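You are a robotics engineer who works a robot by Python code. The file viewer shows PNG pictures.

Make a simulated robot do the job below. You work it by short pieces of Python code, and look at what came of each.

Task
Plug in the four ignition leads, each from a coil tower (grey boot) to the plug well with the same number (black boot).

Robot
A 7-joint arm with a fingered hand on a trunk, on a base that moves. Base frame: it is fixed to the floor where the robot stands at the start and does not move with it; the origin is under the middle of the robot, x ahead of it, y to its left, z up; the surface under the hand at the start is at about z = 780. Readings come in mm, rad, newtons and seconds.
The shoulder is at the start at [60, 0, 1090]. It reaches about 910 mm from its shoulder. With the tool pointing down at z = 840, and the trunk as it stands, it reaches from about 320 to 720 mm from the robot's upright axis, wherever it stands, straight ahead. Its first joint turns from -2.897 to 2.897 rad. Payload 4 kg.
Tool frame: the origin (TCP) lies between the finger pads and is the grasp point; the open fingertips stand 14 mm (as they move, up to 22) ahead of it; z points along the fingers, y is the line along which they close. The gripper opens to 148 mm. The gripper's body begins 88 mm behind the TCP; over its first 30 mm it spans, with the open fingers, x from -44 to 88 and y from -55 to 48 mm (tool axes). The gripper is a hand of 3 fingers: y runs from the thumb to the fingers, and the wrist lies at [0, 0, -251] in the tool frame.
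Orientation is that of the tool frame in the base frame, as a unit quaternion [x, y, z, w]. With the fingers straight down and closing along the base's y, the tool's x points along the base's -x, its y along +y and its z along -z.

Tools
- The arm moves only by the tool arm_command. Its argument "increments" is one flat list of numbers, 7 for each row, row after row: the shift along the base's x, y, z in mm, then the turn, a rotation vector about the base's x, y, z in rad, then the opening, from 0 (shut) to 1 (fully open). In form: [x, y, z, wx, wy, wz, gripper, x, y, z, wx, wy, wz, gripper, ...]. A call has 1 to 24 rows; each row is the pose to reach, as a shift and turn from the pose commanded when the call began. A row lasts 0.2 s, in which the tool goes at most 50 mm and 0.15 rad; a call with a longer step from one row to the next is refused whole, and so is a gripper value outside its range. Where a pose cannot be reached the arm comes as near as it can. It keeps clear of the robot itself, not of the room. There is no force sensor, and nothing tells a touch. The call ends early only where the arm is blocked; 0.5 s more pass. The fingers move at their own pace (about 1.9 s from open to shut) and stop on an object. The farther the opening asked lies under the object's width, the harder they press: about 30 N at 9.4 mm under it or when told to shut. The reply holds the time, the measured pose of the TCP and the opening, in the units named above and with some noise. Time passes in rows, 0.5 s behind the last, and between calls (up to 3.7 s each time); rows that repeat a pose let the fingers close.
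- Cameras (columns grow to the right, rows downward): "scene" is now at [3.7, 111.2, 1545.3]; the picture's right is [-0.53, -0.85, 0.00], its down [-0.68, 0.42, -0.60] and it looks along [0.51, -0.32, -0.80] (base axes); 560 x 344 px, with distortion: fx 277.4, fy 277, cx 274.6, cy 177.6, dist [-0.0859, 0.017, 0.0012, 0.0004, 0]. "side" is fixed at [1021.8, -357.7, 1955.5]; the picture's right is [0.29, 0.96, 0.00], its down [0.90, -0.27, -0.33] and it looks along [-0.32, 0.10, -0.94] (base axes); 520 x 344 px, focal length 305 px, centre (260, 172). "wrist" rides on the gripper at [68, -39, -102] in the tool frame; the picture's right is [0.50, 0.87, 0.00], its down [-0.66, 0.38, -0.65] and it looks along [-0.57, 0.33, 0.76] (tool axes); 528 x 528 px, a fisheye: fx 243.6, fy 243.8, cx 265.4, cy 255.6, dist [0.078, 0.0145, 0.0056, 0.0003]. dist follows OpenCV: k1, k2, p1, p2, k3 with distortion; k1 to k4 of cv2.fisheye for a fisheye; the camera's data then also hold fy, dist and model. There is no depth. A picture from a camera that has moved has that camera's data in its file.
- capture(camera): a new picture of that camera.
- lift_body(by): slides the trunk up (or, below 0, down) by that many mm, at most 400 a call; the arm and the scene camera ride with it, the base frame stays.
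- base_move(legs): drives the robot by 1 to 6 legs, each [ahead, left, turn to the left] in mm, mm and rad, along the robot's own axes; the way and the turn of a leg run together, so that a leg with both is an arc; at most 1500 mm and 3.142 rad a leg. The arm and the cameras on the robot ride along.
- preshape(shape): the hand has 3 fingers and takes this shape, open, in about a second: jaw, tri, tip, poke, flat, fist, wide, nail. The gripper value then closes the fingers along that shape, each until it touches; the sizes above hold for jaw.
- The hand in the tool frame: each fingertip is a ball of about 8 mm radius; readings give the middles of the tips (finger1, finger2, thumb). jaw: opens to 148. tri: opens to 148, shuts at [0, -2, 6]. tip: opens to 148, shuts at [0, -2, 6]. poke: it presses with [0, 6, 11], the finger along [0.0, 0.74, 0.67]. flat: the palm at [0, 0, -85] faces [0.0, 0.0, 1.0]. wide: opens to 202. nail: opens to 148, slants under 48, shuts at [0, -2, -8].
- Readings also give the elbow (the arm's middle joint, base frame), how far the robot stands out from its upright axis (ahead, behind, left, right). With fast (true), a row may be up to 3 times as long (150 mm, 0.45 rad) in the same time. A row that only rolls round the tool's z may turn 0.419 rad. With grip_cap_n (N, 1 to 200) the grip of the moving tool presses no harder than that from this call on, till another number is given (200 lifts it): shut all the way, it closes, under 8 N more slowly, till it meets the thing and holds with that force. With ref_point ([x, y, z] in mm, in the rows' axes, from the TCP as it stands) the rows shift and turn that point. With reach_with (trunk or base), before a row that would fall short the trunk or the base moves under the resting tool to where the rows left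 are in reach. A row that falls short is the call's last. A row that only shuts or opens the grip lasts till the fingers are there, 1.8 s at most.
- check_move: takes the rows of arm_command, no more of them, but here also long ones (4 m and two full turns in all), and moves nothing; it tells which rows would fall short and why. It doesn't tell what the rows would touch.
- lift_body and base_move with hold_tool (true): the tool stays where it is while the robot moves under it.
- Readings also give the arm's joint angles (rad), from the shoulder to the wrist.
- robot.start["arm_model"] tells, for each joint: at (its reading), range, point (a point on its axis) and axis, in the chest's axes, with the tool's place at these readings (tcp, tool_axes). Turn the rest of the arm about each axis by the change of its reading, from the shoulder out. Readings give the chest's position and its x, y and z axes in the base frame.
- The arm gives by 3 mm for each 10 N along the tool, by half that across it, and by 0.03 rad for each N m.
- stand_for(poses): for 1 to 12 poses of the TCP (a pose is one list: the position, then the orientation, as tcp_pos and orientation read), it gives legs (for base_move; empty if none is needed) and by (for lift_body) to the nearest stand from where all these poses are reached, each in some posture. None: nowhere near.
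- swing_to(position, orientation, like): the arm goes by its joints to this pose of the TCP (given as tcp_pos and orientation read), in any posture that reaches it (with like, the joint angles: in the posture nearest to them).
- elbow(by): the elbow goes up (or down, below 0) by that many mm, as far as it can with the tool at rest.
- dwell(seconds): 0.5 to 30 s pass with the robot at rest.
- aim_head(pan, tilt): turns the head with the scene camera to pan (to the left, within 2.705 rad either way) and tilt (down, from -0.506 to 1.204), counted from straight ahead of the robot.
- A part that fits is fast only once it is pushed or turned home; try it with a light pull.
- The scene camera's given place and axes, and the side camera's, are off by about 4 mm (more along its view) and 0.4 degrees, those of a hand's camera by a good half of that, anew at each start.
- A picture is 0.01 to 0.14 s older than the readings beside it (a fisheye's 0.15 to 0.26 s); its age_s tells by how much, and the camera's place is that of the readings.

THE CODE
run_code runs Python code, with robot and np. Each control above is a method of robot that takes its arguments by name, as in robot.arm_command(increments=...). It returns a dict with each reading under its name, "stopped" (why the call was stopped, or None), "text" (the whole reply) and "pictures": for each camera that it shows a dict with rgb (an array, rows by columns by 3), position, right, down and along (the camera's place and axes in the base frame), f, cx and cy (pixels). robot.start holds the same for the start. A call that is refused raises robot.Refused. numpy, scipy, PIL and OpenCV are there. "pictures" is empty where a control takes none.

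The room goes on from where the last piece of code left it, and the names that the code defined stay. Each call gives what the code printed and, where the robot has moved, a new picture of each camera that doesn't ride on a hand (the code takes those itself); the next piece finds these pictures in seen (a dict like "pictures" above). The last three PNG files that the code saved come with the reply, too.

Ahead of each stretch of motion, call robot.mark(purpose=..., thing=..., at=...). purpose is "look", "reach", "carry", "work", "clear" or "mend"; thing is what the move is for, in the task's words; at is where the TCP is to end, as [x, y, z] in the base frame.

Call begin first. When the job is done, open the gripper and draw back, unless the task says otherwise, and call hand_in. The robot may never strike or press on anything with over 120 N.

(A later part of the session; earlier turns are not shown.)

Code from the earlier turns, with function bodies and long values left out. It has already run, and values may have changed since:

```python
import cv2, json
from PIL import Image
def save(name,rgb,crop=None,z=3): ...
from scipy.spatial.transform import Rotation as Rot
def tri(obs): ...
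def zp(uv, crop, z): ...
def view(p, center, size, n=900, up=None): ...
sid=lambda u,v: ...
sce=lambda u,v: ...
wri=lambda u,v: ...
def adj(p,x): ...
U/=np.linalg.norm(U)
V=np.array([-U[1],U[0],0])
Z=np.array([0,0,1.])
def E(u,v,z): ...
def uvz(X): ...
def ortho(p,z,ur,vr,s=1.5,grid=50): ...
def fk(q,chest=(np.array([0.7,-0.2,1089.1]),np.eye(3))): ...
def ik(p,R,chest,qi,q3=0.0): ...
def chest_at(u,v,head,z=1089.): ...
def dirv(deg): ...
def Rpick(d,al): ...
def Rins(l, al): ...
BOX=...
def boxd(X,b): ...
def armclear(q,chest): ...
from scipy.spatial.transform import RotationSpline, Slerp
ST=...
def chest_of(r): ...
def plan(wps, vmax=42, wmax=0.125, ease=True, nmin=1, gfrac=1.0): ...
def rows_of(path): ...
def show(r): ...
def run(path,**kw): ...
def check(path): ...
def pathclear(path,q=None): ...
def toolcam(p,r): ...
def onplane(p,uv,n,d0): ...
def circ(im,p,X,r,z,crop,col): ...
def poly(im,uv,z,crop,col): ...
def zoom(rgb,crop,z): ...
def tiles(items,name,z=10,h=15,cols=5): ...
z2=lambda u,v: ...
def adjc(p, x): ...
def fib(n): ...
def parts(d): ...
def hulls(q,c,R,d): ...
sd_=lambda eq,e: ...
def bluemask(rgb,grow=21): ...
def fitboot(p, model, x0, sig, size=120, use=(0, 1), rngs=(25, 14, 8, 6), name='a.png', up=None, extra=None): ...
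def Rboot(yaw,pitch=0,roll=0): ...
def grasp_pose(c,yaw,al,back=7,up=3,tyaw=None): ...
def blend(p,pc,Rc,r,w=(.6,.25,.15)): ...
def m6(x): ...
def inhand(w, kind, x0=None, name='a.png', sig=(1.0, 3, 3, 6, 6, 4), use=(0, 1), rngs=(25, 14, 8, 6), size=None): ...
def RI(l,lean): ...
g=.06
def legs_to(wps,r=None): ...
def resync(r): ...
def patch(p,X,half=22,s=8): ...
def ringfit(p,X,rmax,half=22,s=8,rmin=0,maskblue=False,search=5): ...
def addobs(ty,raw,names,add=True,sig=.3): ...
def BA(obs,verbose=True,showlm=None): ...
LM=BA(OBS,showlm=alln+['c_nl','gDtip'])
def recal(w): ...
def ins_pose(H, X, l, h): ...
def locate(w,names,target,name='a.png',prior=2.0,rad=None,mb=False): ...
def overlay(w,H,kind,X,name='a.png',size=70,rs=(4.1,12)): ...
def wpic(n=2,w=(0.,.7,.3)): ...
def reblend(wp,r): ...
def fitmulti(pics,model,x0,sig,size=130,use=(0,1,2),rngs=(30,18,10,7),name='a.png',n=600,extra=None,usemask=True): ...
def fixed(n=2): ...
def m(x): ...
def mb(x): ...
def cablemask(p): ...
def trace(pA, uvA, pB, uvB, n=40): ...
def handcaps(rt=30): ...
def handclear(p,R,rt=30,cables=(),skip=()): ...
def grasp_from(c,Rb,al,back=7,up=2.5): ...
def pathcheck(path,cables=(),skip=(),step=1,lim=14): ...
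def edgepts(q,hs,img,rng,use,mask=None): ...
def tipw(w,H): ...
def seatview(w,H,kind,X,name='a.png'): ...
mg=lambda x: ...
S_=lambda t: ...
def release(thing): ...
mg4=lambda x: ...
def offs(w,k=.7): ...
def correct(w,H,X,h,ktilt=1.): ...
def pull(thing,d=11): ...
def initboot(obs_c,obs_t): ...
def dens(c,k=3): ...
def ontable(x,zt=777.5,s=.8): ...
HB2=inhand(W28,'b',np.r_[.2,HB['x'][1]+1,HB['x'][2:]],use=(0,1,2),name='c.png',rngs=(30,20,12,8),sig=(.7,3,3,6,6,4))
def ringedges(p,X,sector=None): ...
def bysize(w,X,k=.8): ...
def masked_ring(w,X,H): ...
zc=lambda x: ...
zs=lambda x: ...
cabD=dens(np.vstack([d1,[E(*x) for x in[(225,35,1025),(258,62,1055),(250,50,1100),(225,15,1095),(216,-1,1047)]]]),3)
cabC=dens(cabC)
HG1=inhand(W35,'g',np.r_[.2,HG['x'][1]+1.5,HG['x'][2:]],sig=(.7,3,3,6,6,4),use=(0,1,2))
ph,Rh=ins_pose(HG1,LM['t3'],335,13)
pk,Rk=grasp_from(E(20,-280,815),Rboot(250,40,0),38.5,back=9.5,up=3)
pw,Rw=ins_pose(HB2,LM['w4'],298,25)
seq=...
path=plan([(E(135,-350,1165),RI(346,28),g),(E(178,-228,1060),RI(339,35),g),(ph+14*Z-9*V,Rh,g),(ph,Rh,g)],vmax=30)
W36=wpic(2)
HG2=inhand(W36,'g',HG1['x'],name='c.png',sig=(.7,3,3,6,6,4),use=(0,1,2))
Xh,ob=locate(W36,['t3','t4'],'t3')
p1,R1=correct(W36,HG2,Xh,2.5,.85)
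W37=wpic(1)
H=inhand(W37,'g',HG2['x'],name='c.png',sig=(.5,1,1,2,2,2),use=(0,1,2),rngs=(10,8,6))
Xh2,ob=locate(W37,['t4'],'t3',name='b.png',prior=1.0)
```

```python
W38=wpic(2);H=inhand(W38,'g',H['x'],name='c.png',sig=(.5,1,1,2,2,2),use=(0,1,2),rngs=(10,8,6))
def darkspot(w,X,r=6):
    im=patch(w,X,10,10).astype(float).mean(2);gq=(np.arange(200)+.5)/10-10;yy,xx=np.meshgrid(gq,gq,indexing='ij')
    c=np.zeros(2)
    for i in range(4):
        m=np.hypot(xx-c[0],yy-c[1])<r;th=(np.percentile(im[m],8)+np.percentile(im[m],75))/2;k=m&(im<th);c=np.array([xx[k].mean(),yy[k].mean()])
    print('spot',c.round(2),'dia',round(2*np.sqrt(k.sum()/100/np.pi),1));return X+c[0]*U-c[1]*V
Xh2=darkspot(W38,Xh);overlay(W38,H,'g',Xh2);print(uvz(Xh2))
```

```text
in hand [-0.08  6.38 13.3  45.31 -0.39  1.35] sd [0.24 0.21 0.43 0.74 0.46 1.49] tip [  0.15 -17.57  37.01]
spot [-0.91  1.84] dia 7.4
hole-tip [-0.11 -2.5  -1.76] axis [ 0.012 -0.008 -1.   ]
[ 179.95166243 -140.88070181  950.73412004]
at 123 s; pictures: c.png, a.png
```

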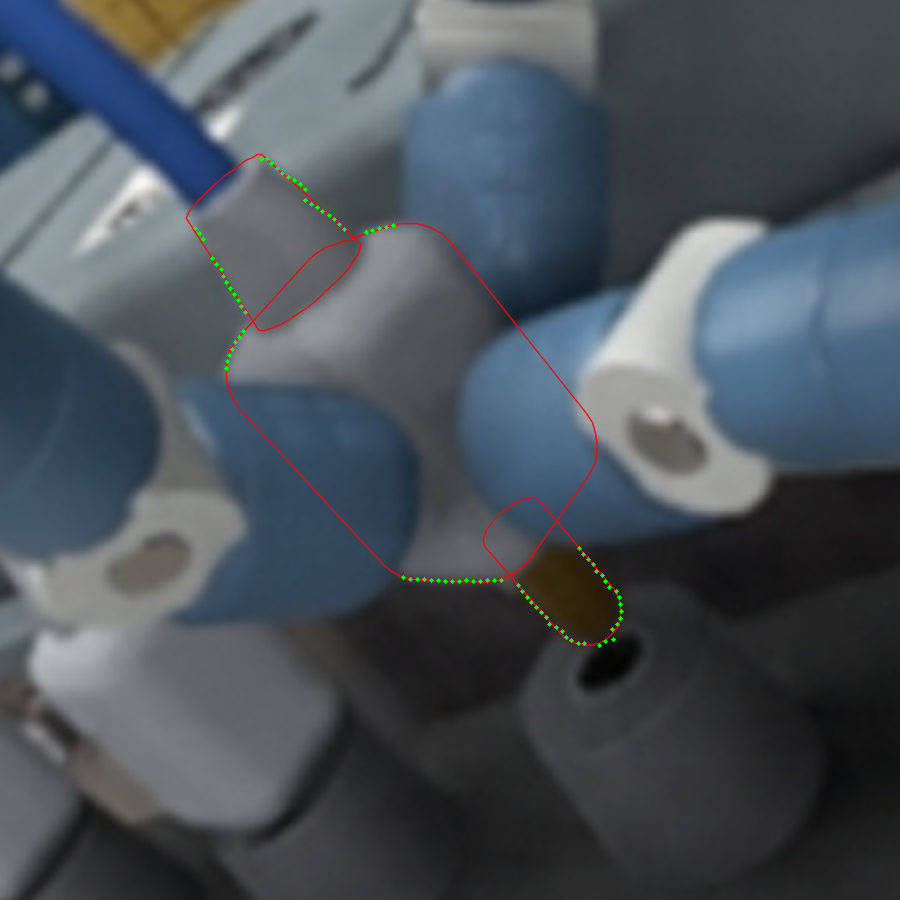

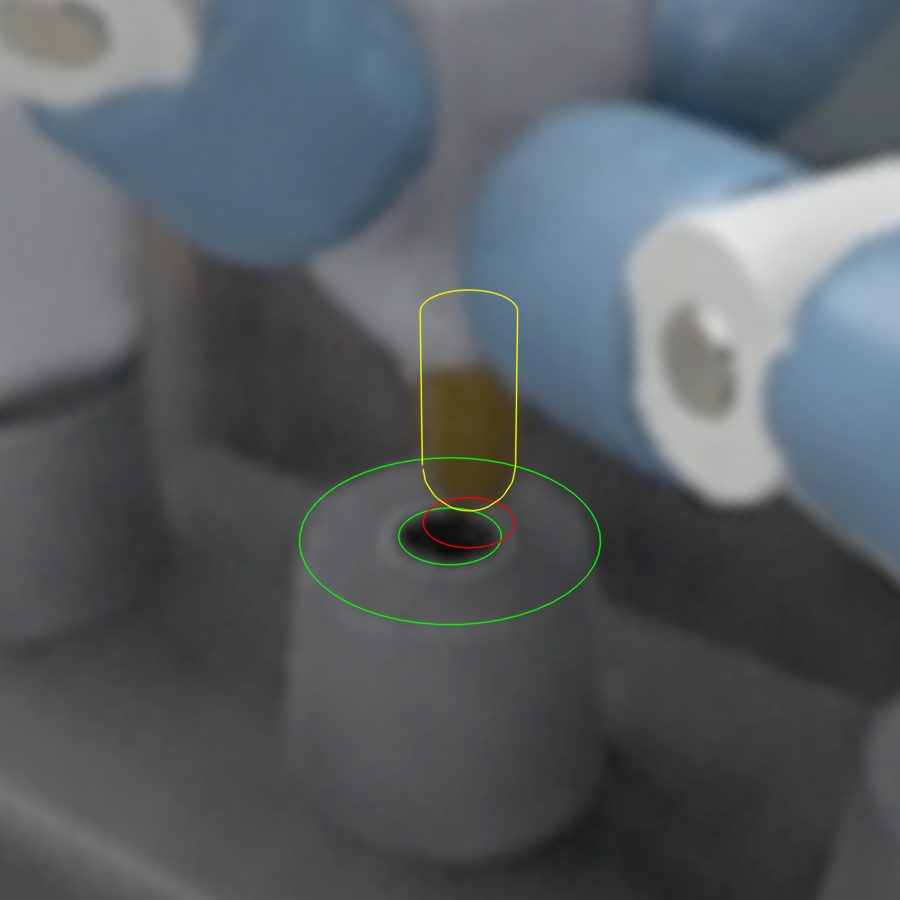

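```python
def mbl(im):
    f=im.astype(float);m=((f[...,2]-f[...,0])>12)|((f[...,0]-f[...,2])>10);return cv2.dilate(m.astype(np.uint8),np.ones((13,13),np.uint8))>0
X4,f4,im4=ringfit(W38,LM['t4'],6.5,s=8,search=3,maskblue=mbl);X3,f3,im3=ringfit(W38,LM['t3'],6.5,s=8,search=3,maskblue=mbl)
print(uvz(X4)-uvz(LM['t4']),f4,uvz(X3)-uvz(LM['t3']),f3);Image.fromarray((255*(np.hstack([im3,im4])/255.)**.6).astype(np.uint8)).save('b.png')
Xh2,ob=locate(W38,['t3','t4'],'t3',name='c.png',rad=6.5,mb=mbl);overlay(W38,H,'g',Xh2)
```

```text
[-1.25682835 -1.62899857  0.        ] 0.040376050376881176 [-0.89394608 -0.67492707  0.        ] 0.12830362775492743
t3 [-0.89 -0.67] 0.13; t4 [-1.26 -1.63] 0.04; 
shift [-1.59  0.25 -0.85] [0.16 0.54 0.39] res [-0.2 -0.8  0.5  1.7]
hole-tip [-1.1  -1.34 -3.  ] axis [ 0.012 -0.008 -1.   ]
at 123 s; pictures: b.png, c.png, a.png
```

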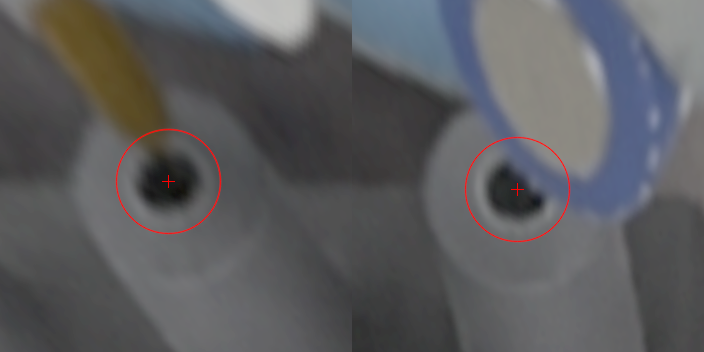

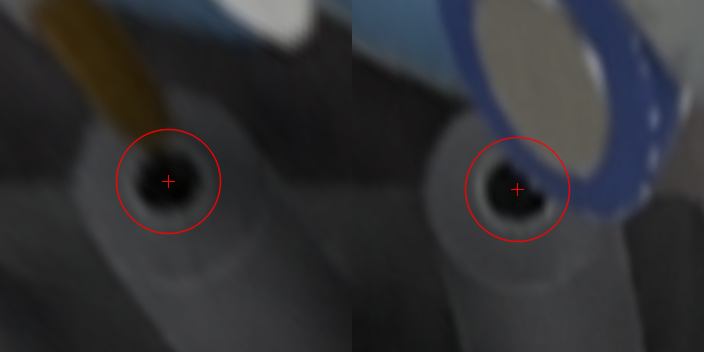

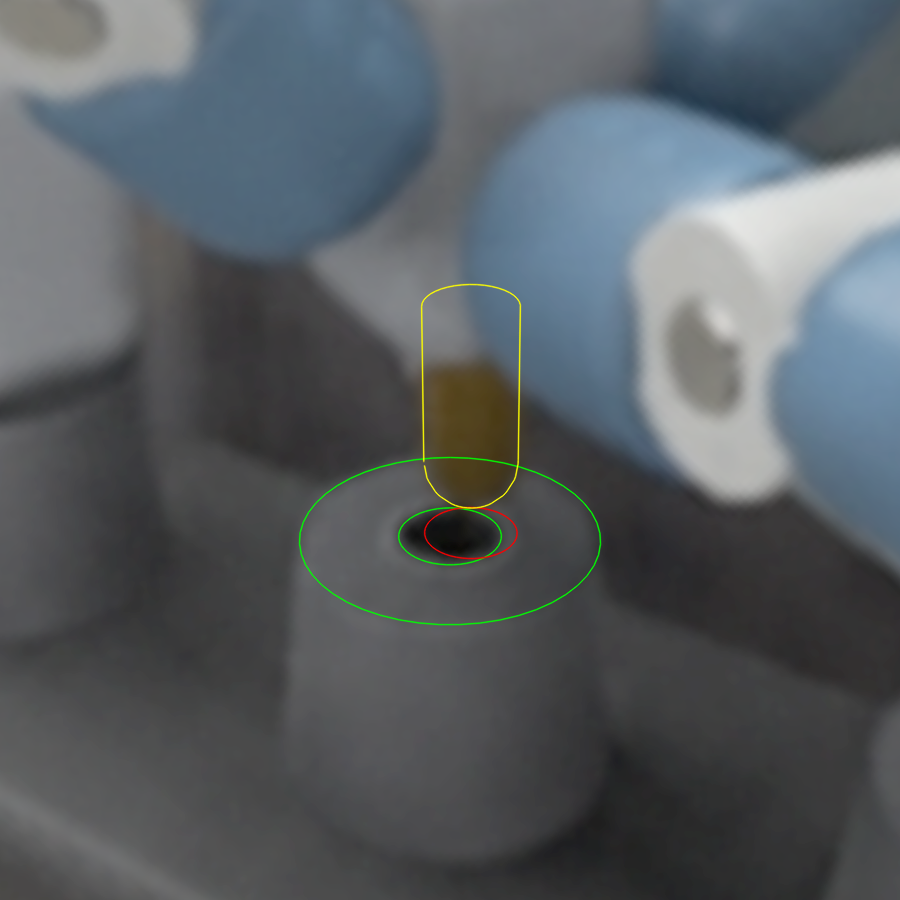

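```python
p2=ST['p']-1.0*U-1.4*V
r=run([(p2-d*Z,ST['R'],g) for d in(.5,4,8.5)])
W39=wpic(2);H39=inhand(W39,'g',H['x'],name='c.png',sig=(.5,1.5,1.5,3,3,2),use=(0,2),rngs=(14,8,6))
overlay(W39,H39,'g',Xh2)
```

```text
t 124.1 stopped None tcp uvz [ 193.4 -146.4  985. ] err [ 2.2 -0.8  3.4] [ 0.     0.001 -0.007] w 20.0 [[14.3, 5.4, 4.5], [-15.3, 4.8, 3.8], [-0.1, -7.8, 2.4]] 
  q [-1.868, -1.134, -1.836, 1.553, -0.354, 0.984, -1.292] elbow [ 368. -541. 1224.] chestz 1089.4
in hand [-0.04  6.29 13.03 46.26 -0.2   1.34] sd [0.28 0.38 0.64 1.77 1.02 1.64] tip [  0.08 -18.05  36.33]
hole-tip [-2.85  1.59  3.13] axis [ 0.029 -0.012 -1.   ]
at 124 s; pictures: scene, side, c.png, a.png
```

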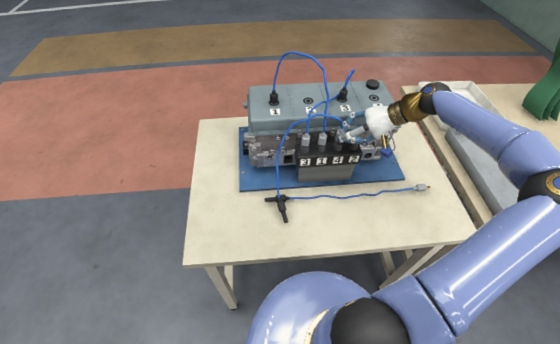

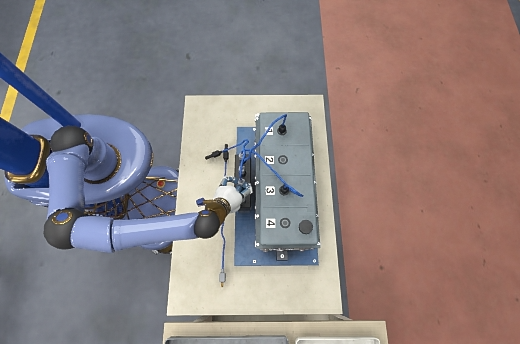

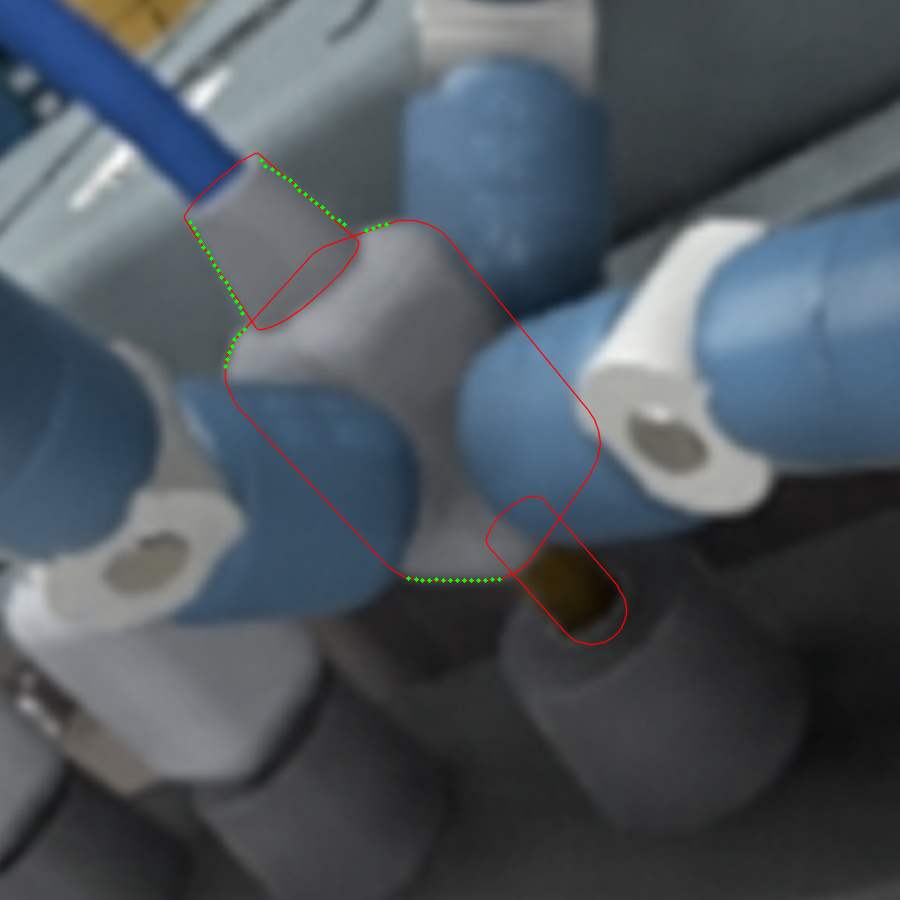

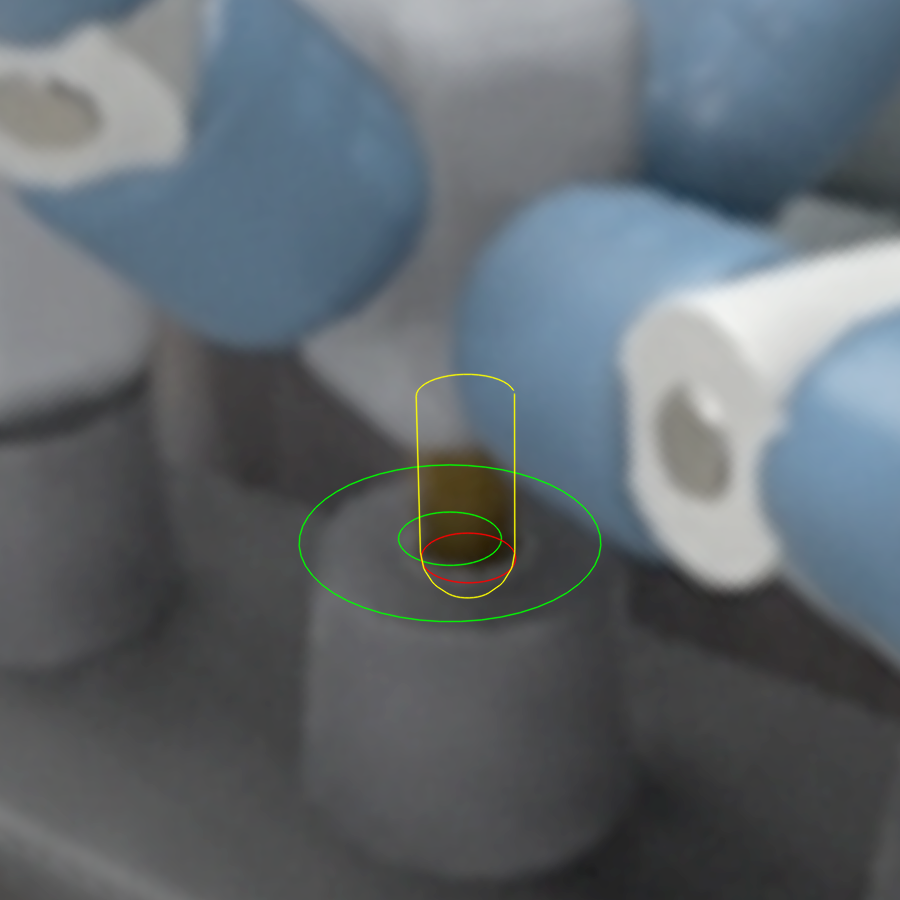

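```python
p3=ST['p'].copy()
r=run([(p3-d*Z,ST['R'],g) for d in(5,10,14,17.5,20.5)])
W40=wpic();H=inhand(W40,'g',H39['x'],use=(0,2),name='c.png',rngs=(25,14,8,6),sig=(.7,3,3,2,2,3))
seatview(W40,H,'g',LM['t3'])
```

```text
t 125.6 stopped None tcp uvz [ 192.9 -145.3  971.5] err [ 1.6  0.2 10.4] [ 0.008  0.006 -0.006] w 23.0 [[14.7, 5.6, 2.9], [-16.4, 6.3, 3.5], [-0.3, -3.9, -1.7]] 
  q [-1.868, -1.164, -1.85, 1.559, -0.368, 0.962, -1.307] elbow [ 375. -538. 1214.] chestz 1089.1
in hand [-0.13  8.27 11.76 46.62 -0.47  1.12] sd [0.28 0.37 0.62 1.4  0.89 2.01] tip [  0.15 -16.23  34.91]
front face - seat [ 0.58 -0.42  1.94]
at 126 s; pictures: scene, side, c.png, a.png
```

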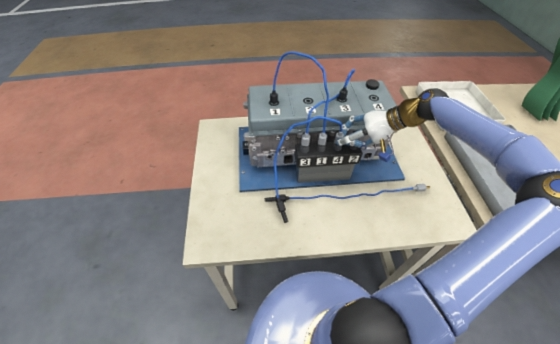

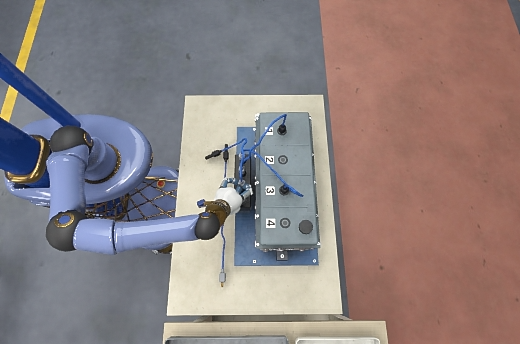

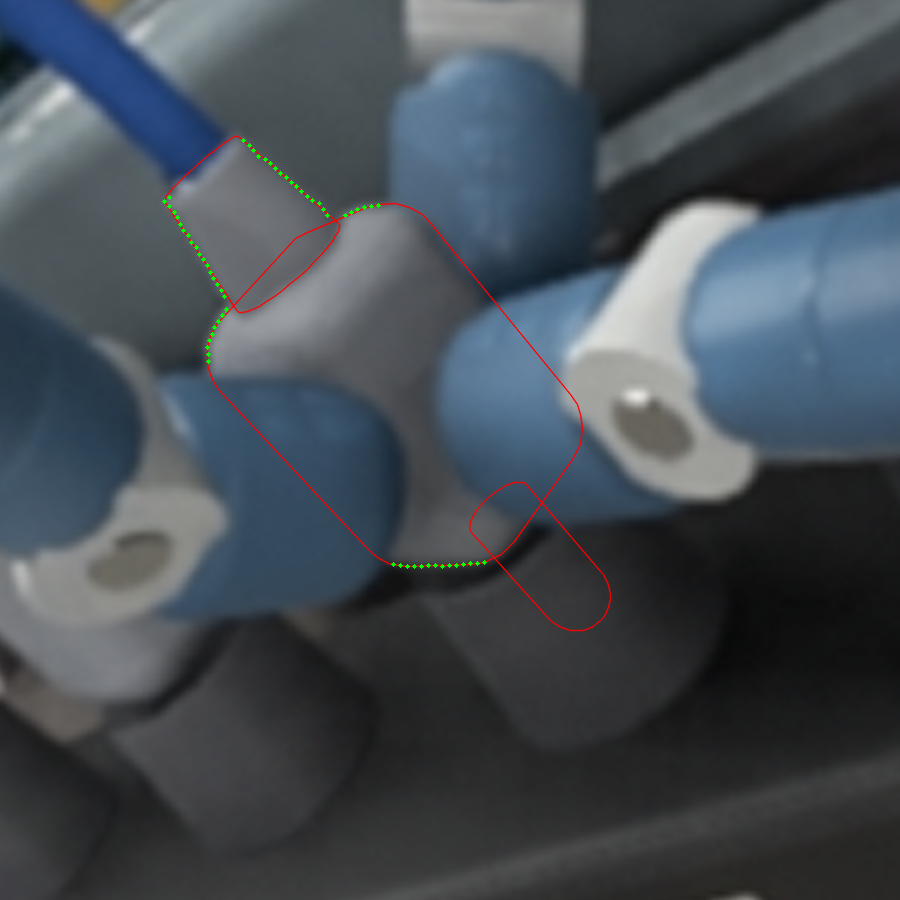

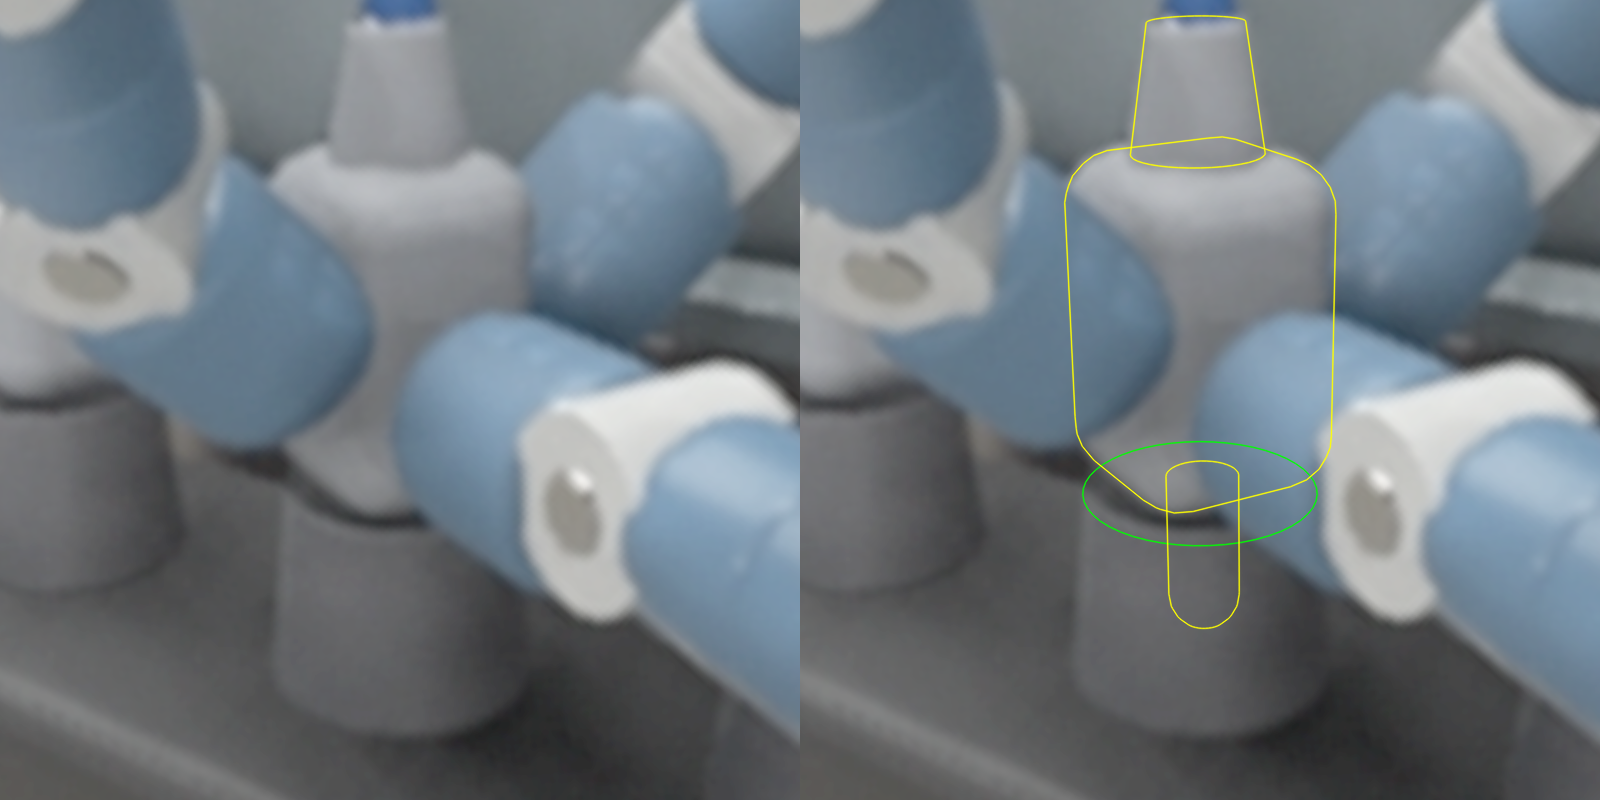

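```python
r=pull('the grey boot in tower 4',12)
W41=wpic();print(W41['dk']);H=inhand(W41,'g',H39['x'],use=(0,2),name='c.png',rngs=(25,14,8,6),sig=(.7,3,3,2,2,3))
seatview(W41,H,'g',LM['t3'])
Cn,Sn=fixed();save('b.png',Cn['rgb'],(240,80,400,230),7);save('c.png',Sn['rgb'],(190,105,300,215),9)
```

```text
t 126.4 stopped None tcp uvz [ 193.4 -144.1  973.6] err [2.1 1.4 0.5] [-0.003 -0.001 -0.004] w 23.0 [[15.3, 4.1, 3.8], [-15.4, 3.6, 2.6], [0.1, -6.6, 0.5]] 
  q [-1.871, -1.15, -1.848, 1.559, -0.37, 0.97, -1.293] elbow [ 369. -540. 1217.] chestz 1089.7
(array([ 1.15289561, -2.26792746,  0.55272662]), array([-0.00446211,  0.00079056, -0.00221392]))
in hand [-0.07  6.53 12.76 46.25 -1.16  0.9 ] sd [0.3  0.4  0.67 1.44 0.93 2.  ] tip [  0.61 -17.81  36.06]
front face - seat [0.87 0.29 2.19]
at 126 s; pictures: scene, side, a.png, b.png, c.png
```

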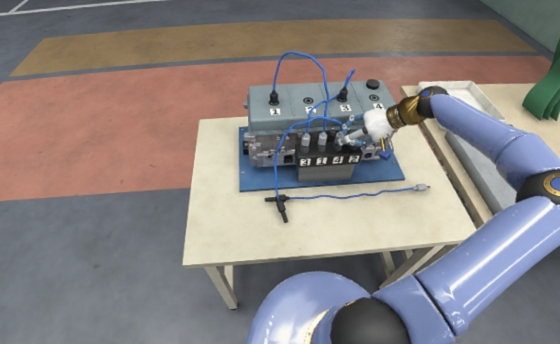

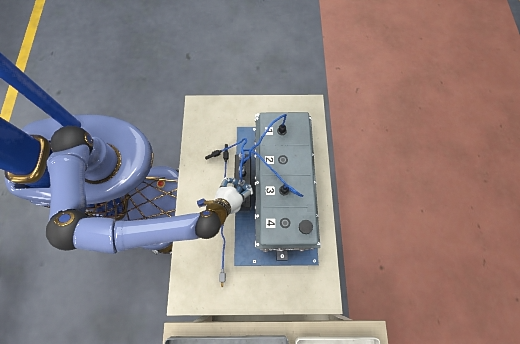

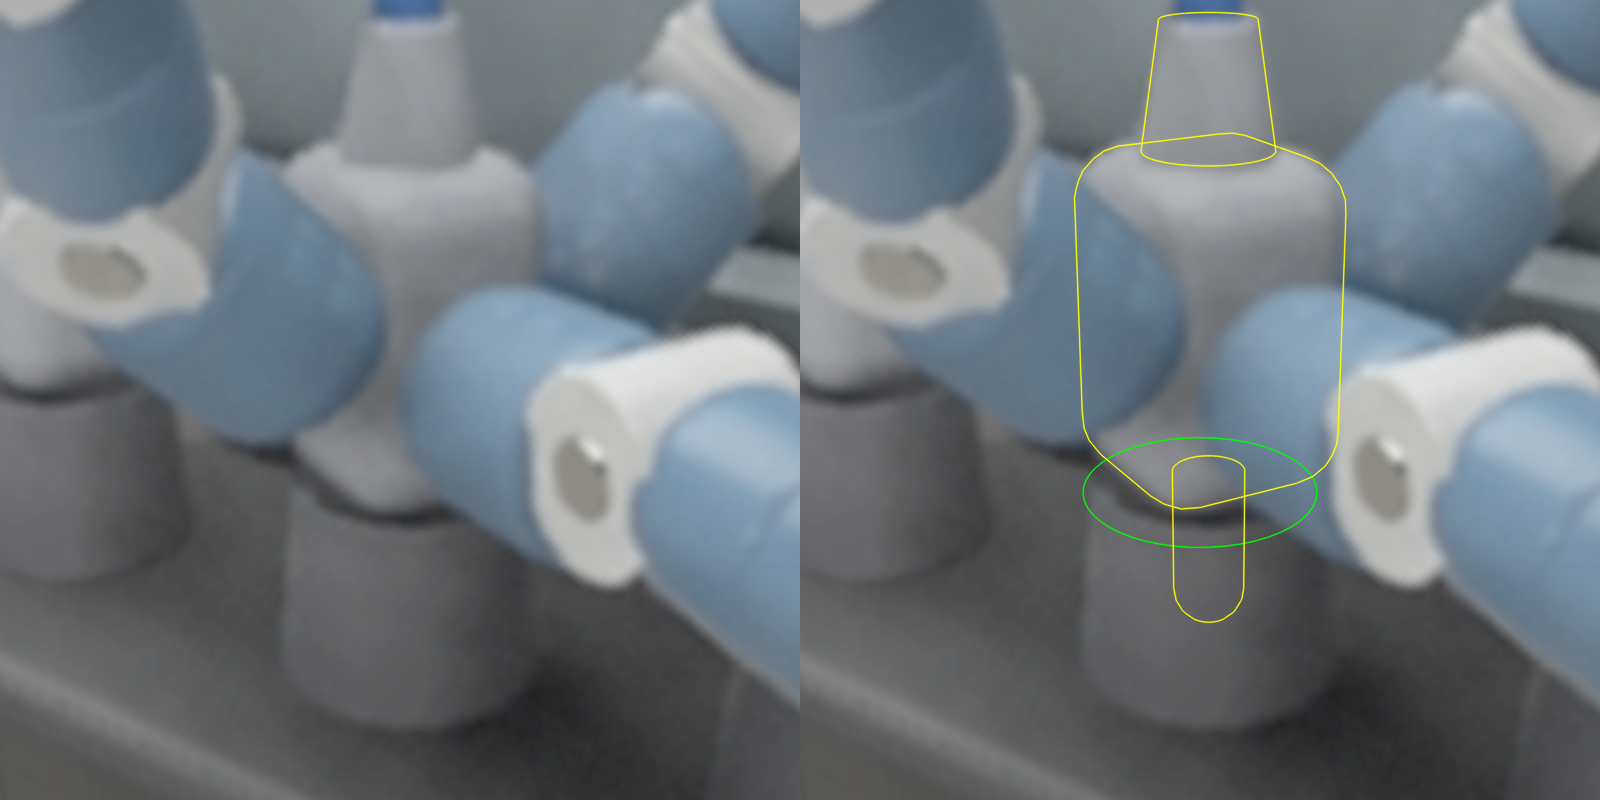

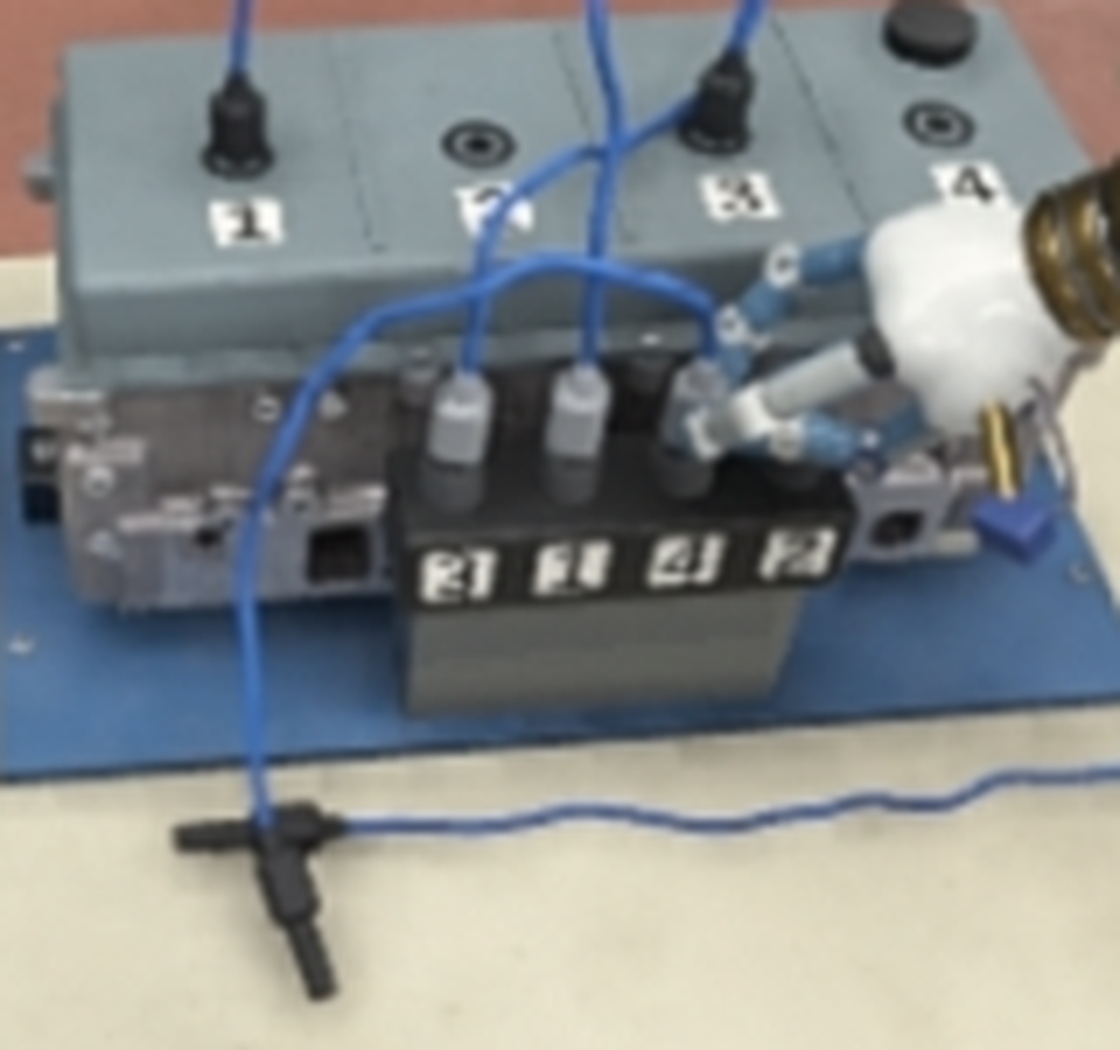

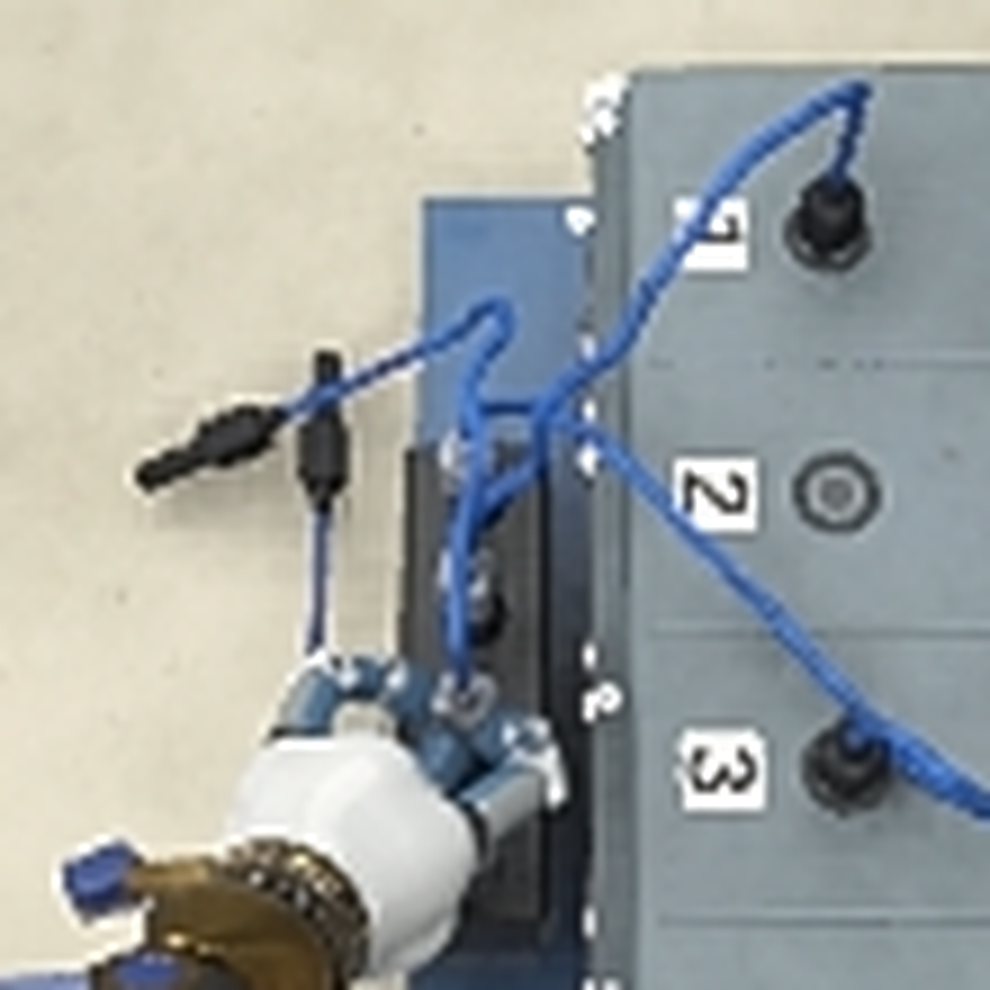

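```python
zc=lambda x:zp(x,(240,80),7);zs=lambda x:zp(x,(190,105),9)
x0=initboot([(Cn,zc((289,885))),(Sn,zs((233,437)))],[(Cn,zc((322,992))),(Sn,zs((143,480)))])
res=[]
for roll in(-30,0,30):
    x0[5]=roll;xb,sd=fitmulti([W41,Cn,Sn],mb,x0,[10,10,10,15,20,25],name=f'r{roll}.png',rngs=(30,18,10,7),extra=ontable);print(xb.round(1),sd.round(1));res.append(xb)
ca=[zc(x) for x in[(265,820),(252,700),(243,600),(262,500),(310,390),(365,325),(470,295),(550,265),(640,280),(705,310),(705,370)]]
cb=[zs(x) for x in[(285,412),(350,378),(430,342),(490,305),(507,320),(475,380),(470,480),(458,580),(460,660),(465,700)]]
cabA=trace(Cn,ca,Sn,cb);print(np.array([uvz(x) for x in cabA[::3]]).round(0),np.linalg.norm(np.diff(cabA,axis=0),axis=1).sum());cabA=dens(cabA)
BOX['t3'][1][2]=995;BOX['bB']=([-48,-229,778],[32,-207,800])
for x in res[1:2]:
  for roll in(x[5],0):
    p,R=grasp_from(E(*x[:3]),Rboot(x[3],x[4],roll),38.5,back=9.5,up=3);print(roll,uvz(p-251*R[:,2]).round(0),handclear(p,R,cables=[cabA,cabC,cabD]))
```

```text
[   1. -257.  806.] [  13. -300.  784.] [0.0, 0.0] [1.0, 1.0]
[   0.2 -256.1  803.8  285.1   24.2   -8.4] [0.4 0.4 0.5 1.  0.9 7.7]
[   0.3 -256.1  803.8  285.1   24.1    1.7] [0.4 0.4 0.5 1.  0.9 6.3]
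[   0.1 -255.9  803.8  285.2   24.1    8.8] [0.4 0.3 0.5 1.  0.9 5.8]
[[  -7. -231.  819.]
 [  -9. -207.  841.]
 [ -10. -183.  862.]
 [ -11. -160.  885.]
 [  -5. -147.  916.]
 [   5. -137.  949.]
 [  18. -130.  978.]
 [  36. -125. 1006.]
 [  60. -130. 1023.]
 [  86. -135. 1036.]
 [ 112. -135. 1045.]
 [ 141. -138. 1041.]
 [ 172. -140. 1027.]
 [ 182. -138.  988.]] 426.87624763903233
1.7456132828042252 [ -35. -145. 1044.] {'coil': (29, 'f2'), 'table': (21, 'f1'), 'bB': (4, 'f2'), 0: (6, 'palm')}
0 [ -30. -144. 1044.] {'coil': (28, 'f2'), 'table': (22, 'f2'), 'bB': (3, 'f2'), 0: (5, 'palm')}
at 126 s; pictures: r-30.png, r0.png, r30.png
```

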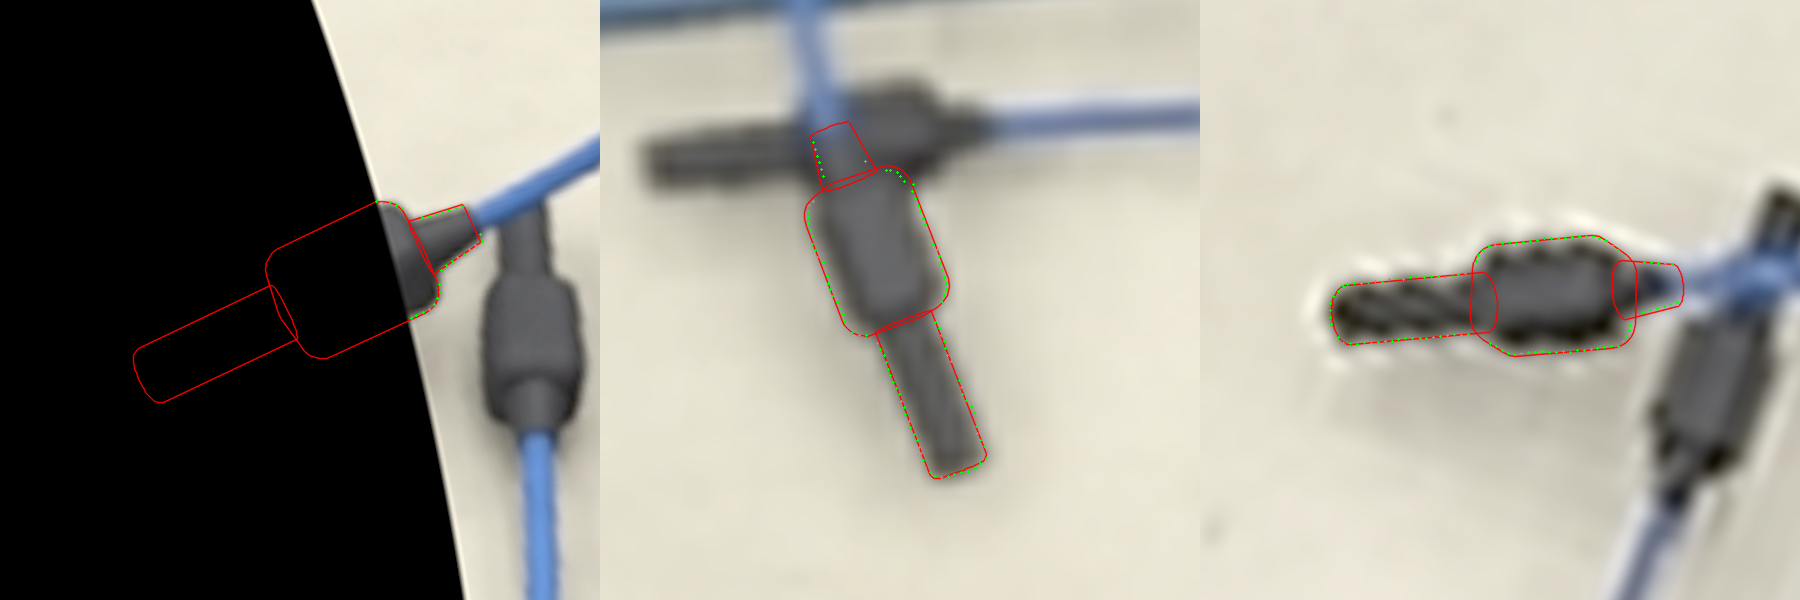

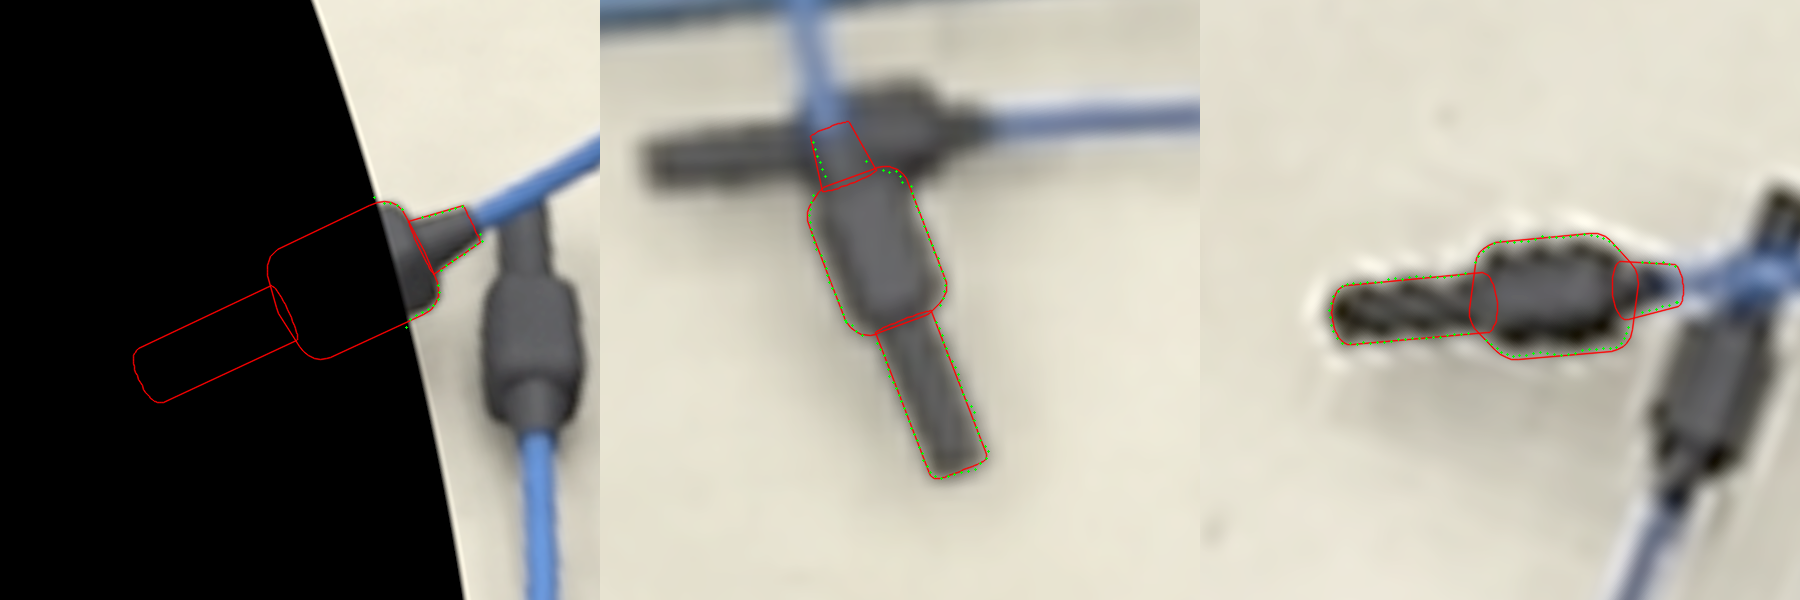

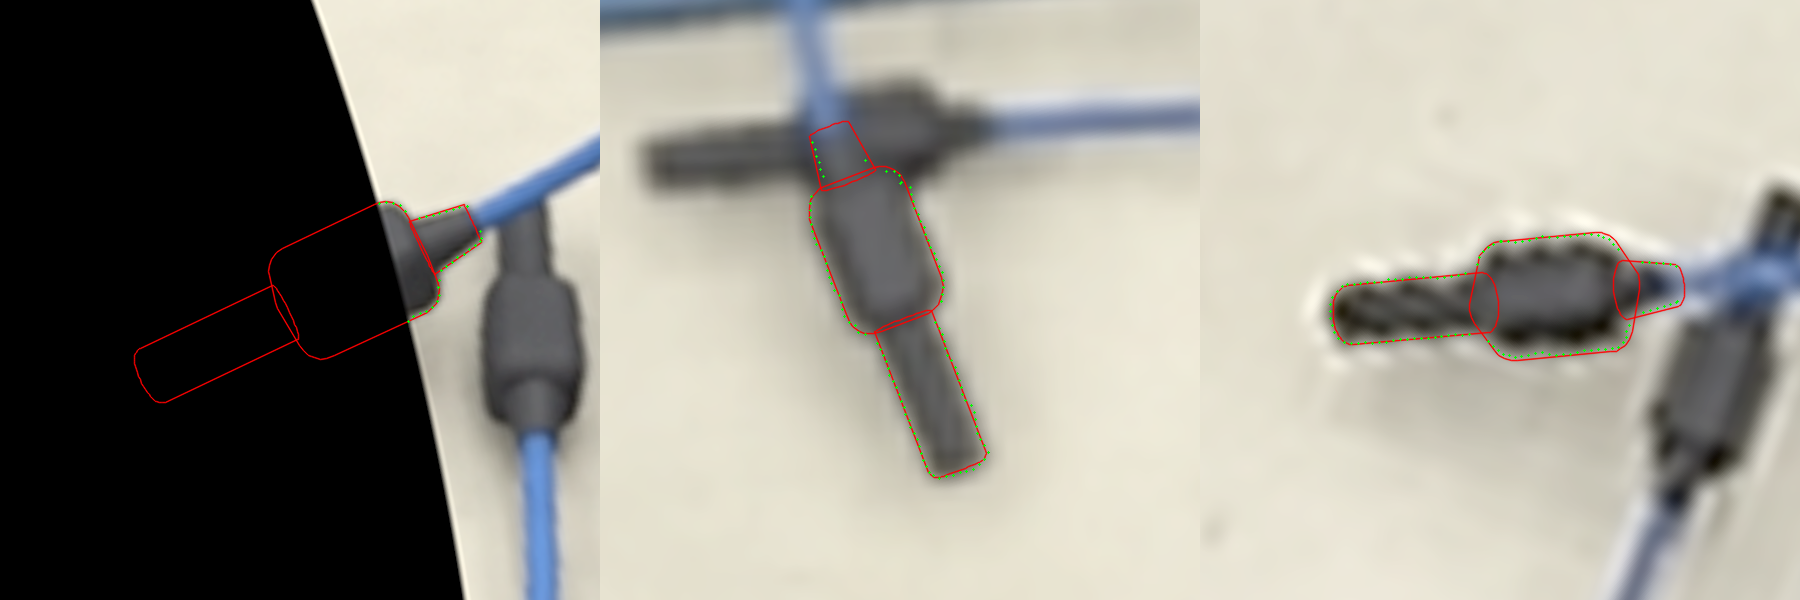

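```python
xb=res[1];Rb=Rboot(xb[3],xb[4],3)
pgb,Rgb=grasp_from(E(*xb[:3]),Rb,42,back=9.5,up=3);print(handclear(pgb,Rgb,cables=[cabA]))
hovb=pgb-46*Rgb[:,2]+12*Rb[:,2]
pc,Rc=ST['p'].copy(),ST['R'].copy()
sl=Slerp([0,1],Rot.from_matrix(np.array([Rc,Rgb])))
wps=[(pc+8*Z,Rc,.22),(pc+18*Z-32*Rc[:,2],Rc,.3),(E(170,-240,1010),S_(.25),.3),(E(70,-285,950),S_(.65),.3),(E(5,-262,905),S_(.95),.3),(hovb,Rgb,.3)]
path=plan(wps);pathcheck([(pc,Rc,.17),(pc+6*Z,Rc,.22)]+path+[(pgb,Rgb,.3)],[cabA,cabC,cabD])
```

```text
{'table': (21, 'f1'), 'bB': (5, 'f2'), 0: (15, 'palm')}
0 [ 191. -146.  973.] [-1.87 -1.15 -1.85  1.57 -0.37  0.96 -1.3 ] 0.0 402 204 {'eng': (9, 'f2'), 't3': (-4, 'f2'), 't4': (0, 'th'), 0: (7, 'f2')}
1 [ 191. -146.  979.] [-1.87 -1.14 -1.85  1.56 -0.35  0.97 -1.3 ] 0.0 402 209 {'eng': (10, 'f2'), 't3': (-1, 'f1'), 't4': (2, 'th'), 0: (7, 'f2')}
2 [ 196. -147.  994.] [-1.86 -1.11 -1.85  1.55 -0.32  1.   -1.32] 0.0 402 221 {'t3': (0, 'f2'), 0: (10, 'f1')}
4 [ 200. -189. 1013.] [-1.77 -0.92 -1.85  1.7  -0.28  0.98 -1.2 ] 0.0 402 274 {}
8 [ 127. -269.  990.] [-1.83 -0.54 -1.85  2.05 -0.33  0.86 -0.62] 0.0 402 277 {}
12 [  46. -282.  937.] [-2.31 -0.84 -1.85  1.95 -0.8   1.21  0.35] 0.0 402 213 {}
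16 [  -6. -244.  874.] [-2.68 -1.29 -1.85  1.51 -1.03  1.67  0.72] 0.0 271 120 {}
17 [  -1. -256.  821.] [-2.65 -1.41 -1.85  1.57 -1.15  1.63  0.77] 0.0 245 92 {'bB': (5, 'f2')}
18 rows every row is in reach
fingertips at the last pose, as now bent (base frame): [[493.0, -381.0, 818.0], [523.0, -382.0, 819.0], [507.0, -389.0, 825.0]]
at 126 s; pictures: scene, side
```

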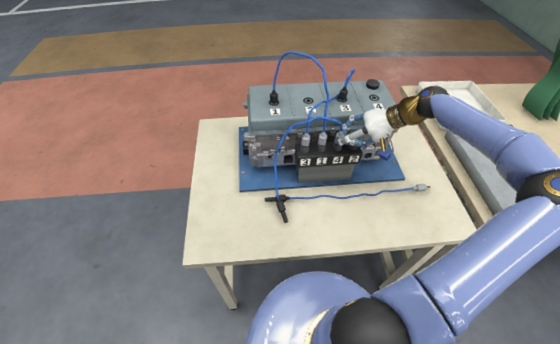

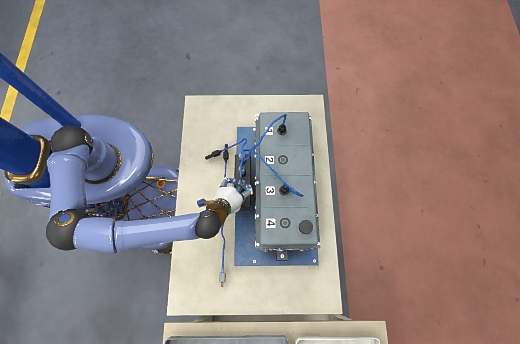

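```python
import inspect
print(uvz(ST['p']), ST['g'])
print('xb',np.round(xb,1))
print('pgb',uvz(pgb).round(1),'hovb',uvz(hovb).round(1))
for w_ in wps: print(uvz(w_[0]).round(0), w_[2])
```

```text
[ 191.27702451 -145.51723402  973.05210246] 0.06
xb [   0.3 -256.1  803.8  285.1   24.1    1.7]
pgb [  -0.5 -256.3  820.8] hovb [  -6.3 -243.6  873.8]
[ 191. -146.  981.] 0.22
[ 212. -155. 1014.] 0.3
[ 170. -240. 1010.] 0.3
[  70. -285.  950.] 0.3
[   5. -262.  905.] 0.3
[  -6. -244.  874.] 0.3
at 126 s; pictures: none, as the robot has not moved
```

```python
pc,Rc=release('grey boot in tower 4')
robot.mark(purpose='reach',thing='black boot of lead 4',at=list(pgb))
r=run([(pc+6*Z,Rc,.22)]+plan(wps))
w=wpic();Cn,Sn=fixed()
save('a.png',w['rgb'],None,2) if False else Image.fromarray(w['rgb']).resize((1056,1056),Image.LANCZOS).save('a.png')
```

```text
t 127.1 stopped None tcp uvz [ 190.8 -145.3  973.6] err [-0.4  0.3  0.5] [-0.002  0.002 -0.006] w 25.1 [[17.6, 4.2, 4.7], [-18.1, 3.9, 3.9], [-0.6, -7.9, 0.6]] 
  q [-1.869, -1.15, -1.847, 1.56, -0.368, 0.97, -1.295] elbow [ 375. -539. 1220.] chestz 1090.0
t 130.9 stopped None tcp uvz [  -5.5 -241.   876.5] err [0.7 2.6 2.7] [ 0.002 -0.001 -0.002] w 44.7 [[26.2, 15.0, 5.7], [-26.2, 14.6, 6.6], [0.3, -30.3, 5.7]] 
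  q [-2.806, -1.051, -2.196, 1.508, -0.738, 1.454, 0.541] elbow [ 156. -367. 1239.] chestz 1090.3
at 131 s; pictures: scene, side, a.png
```

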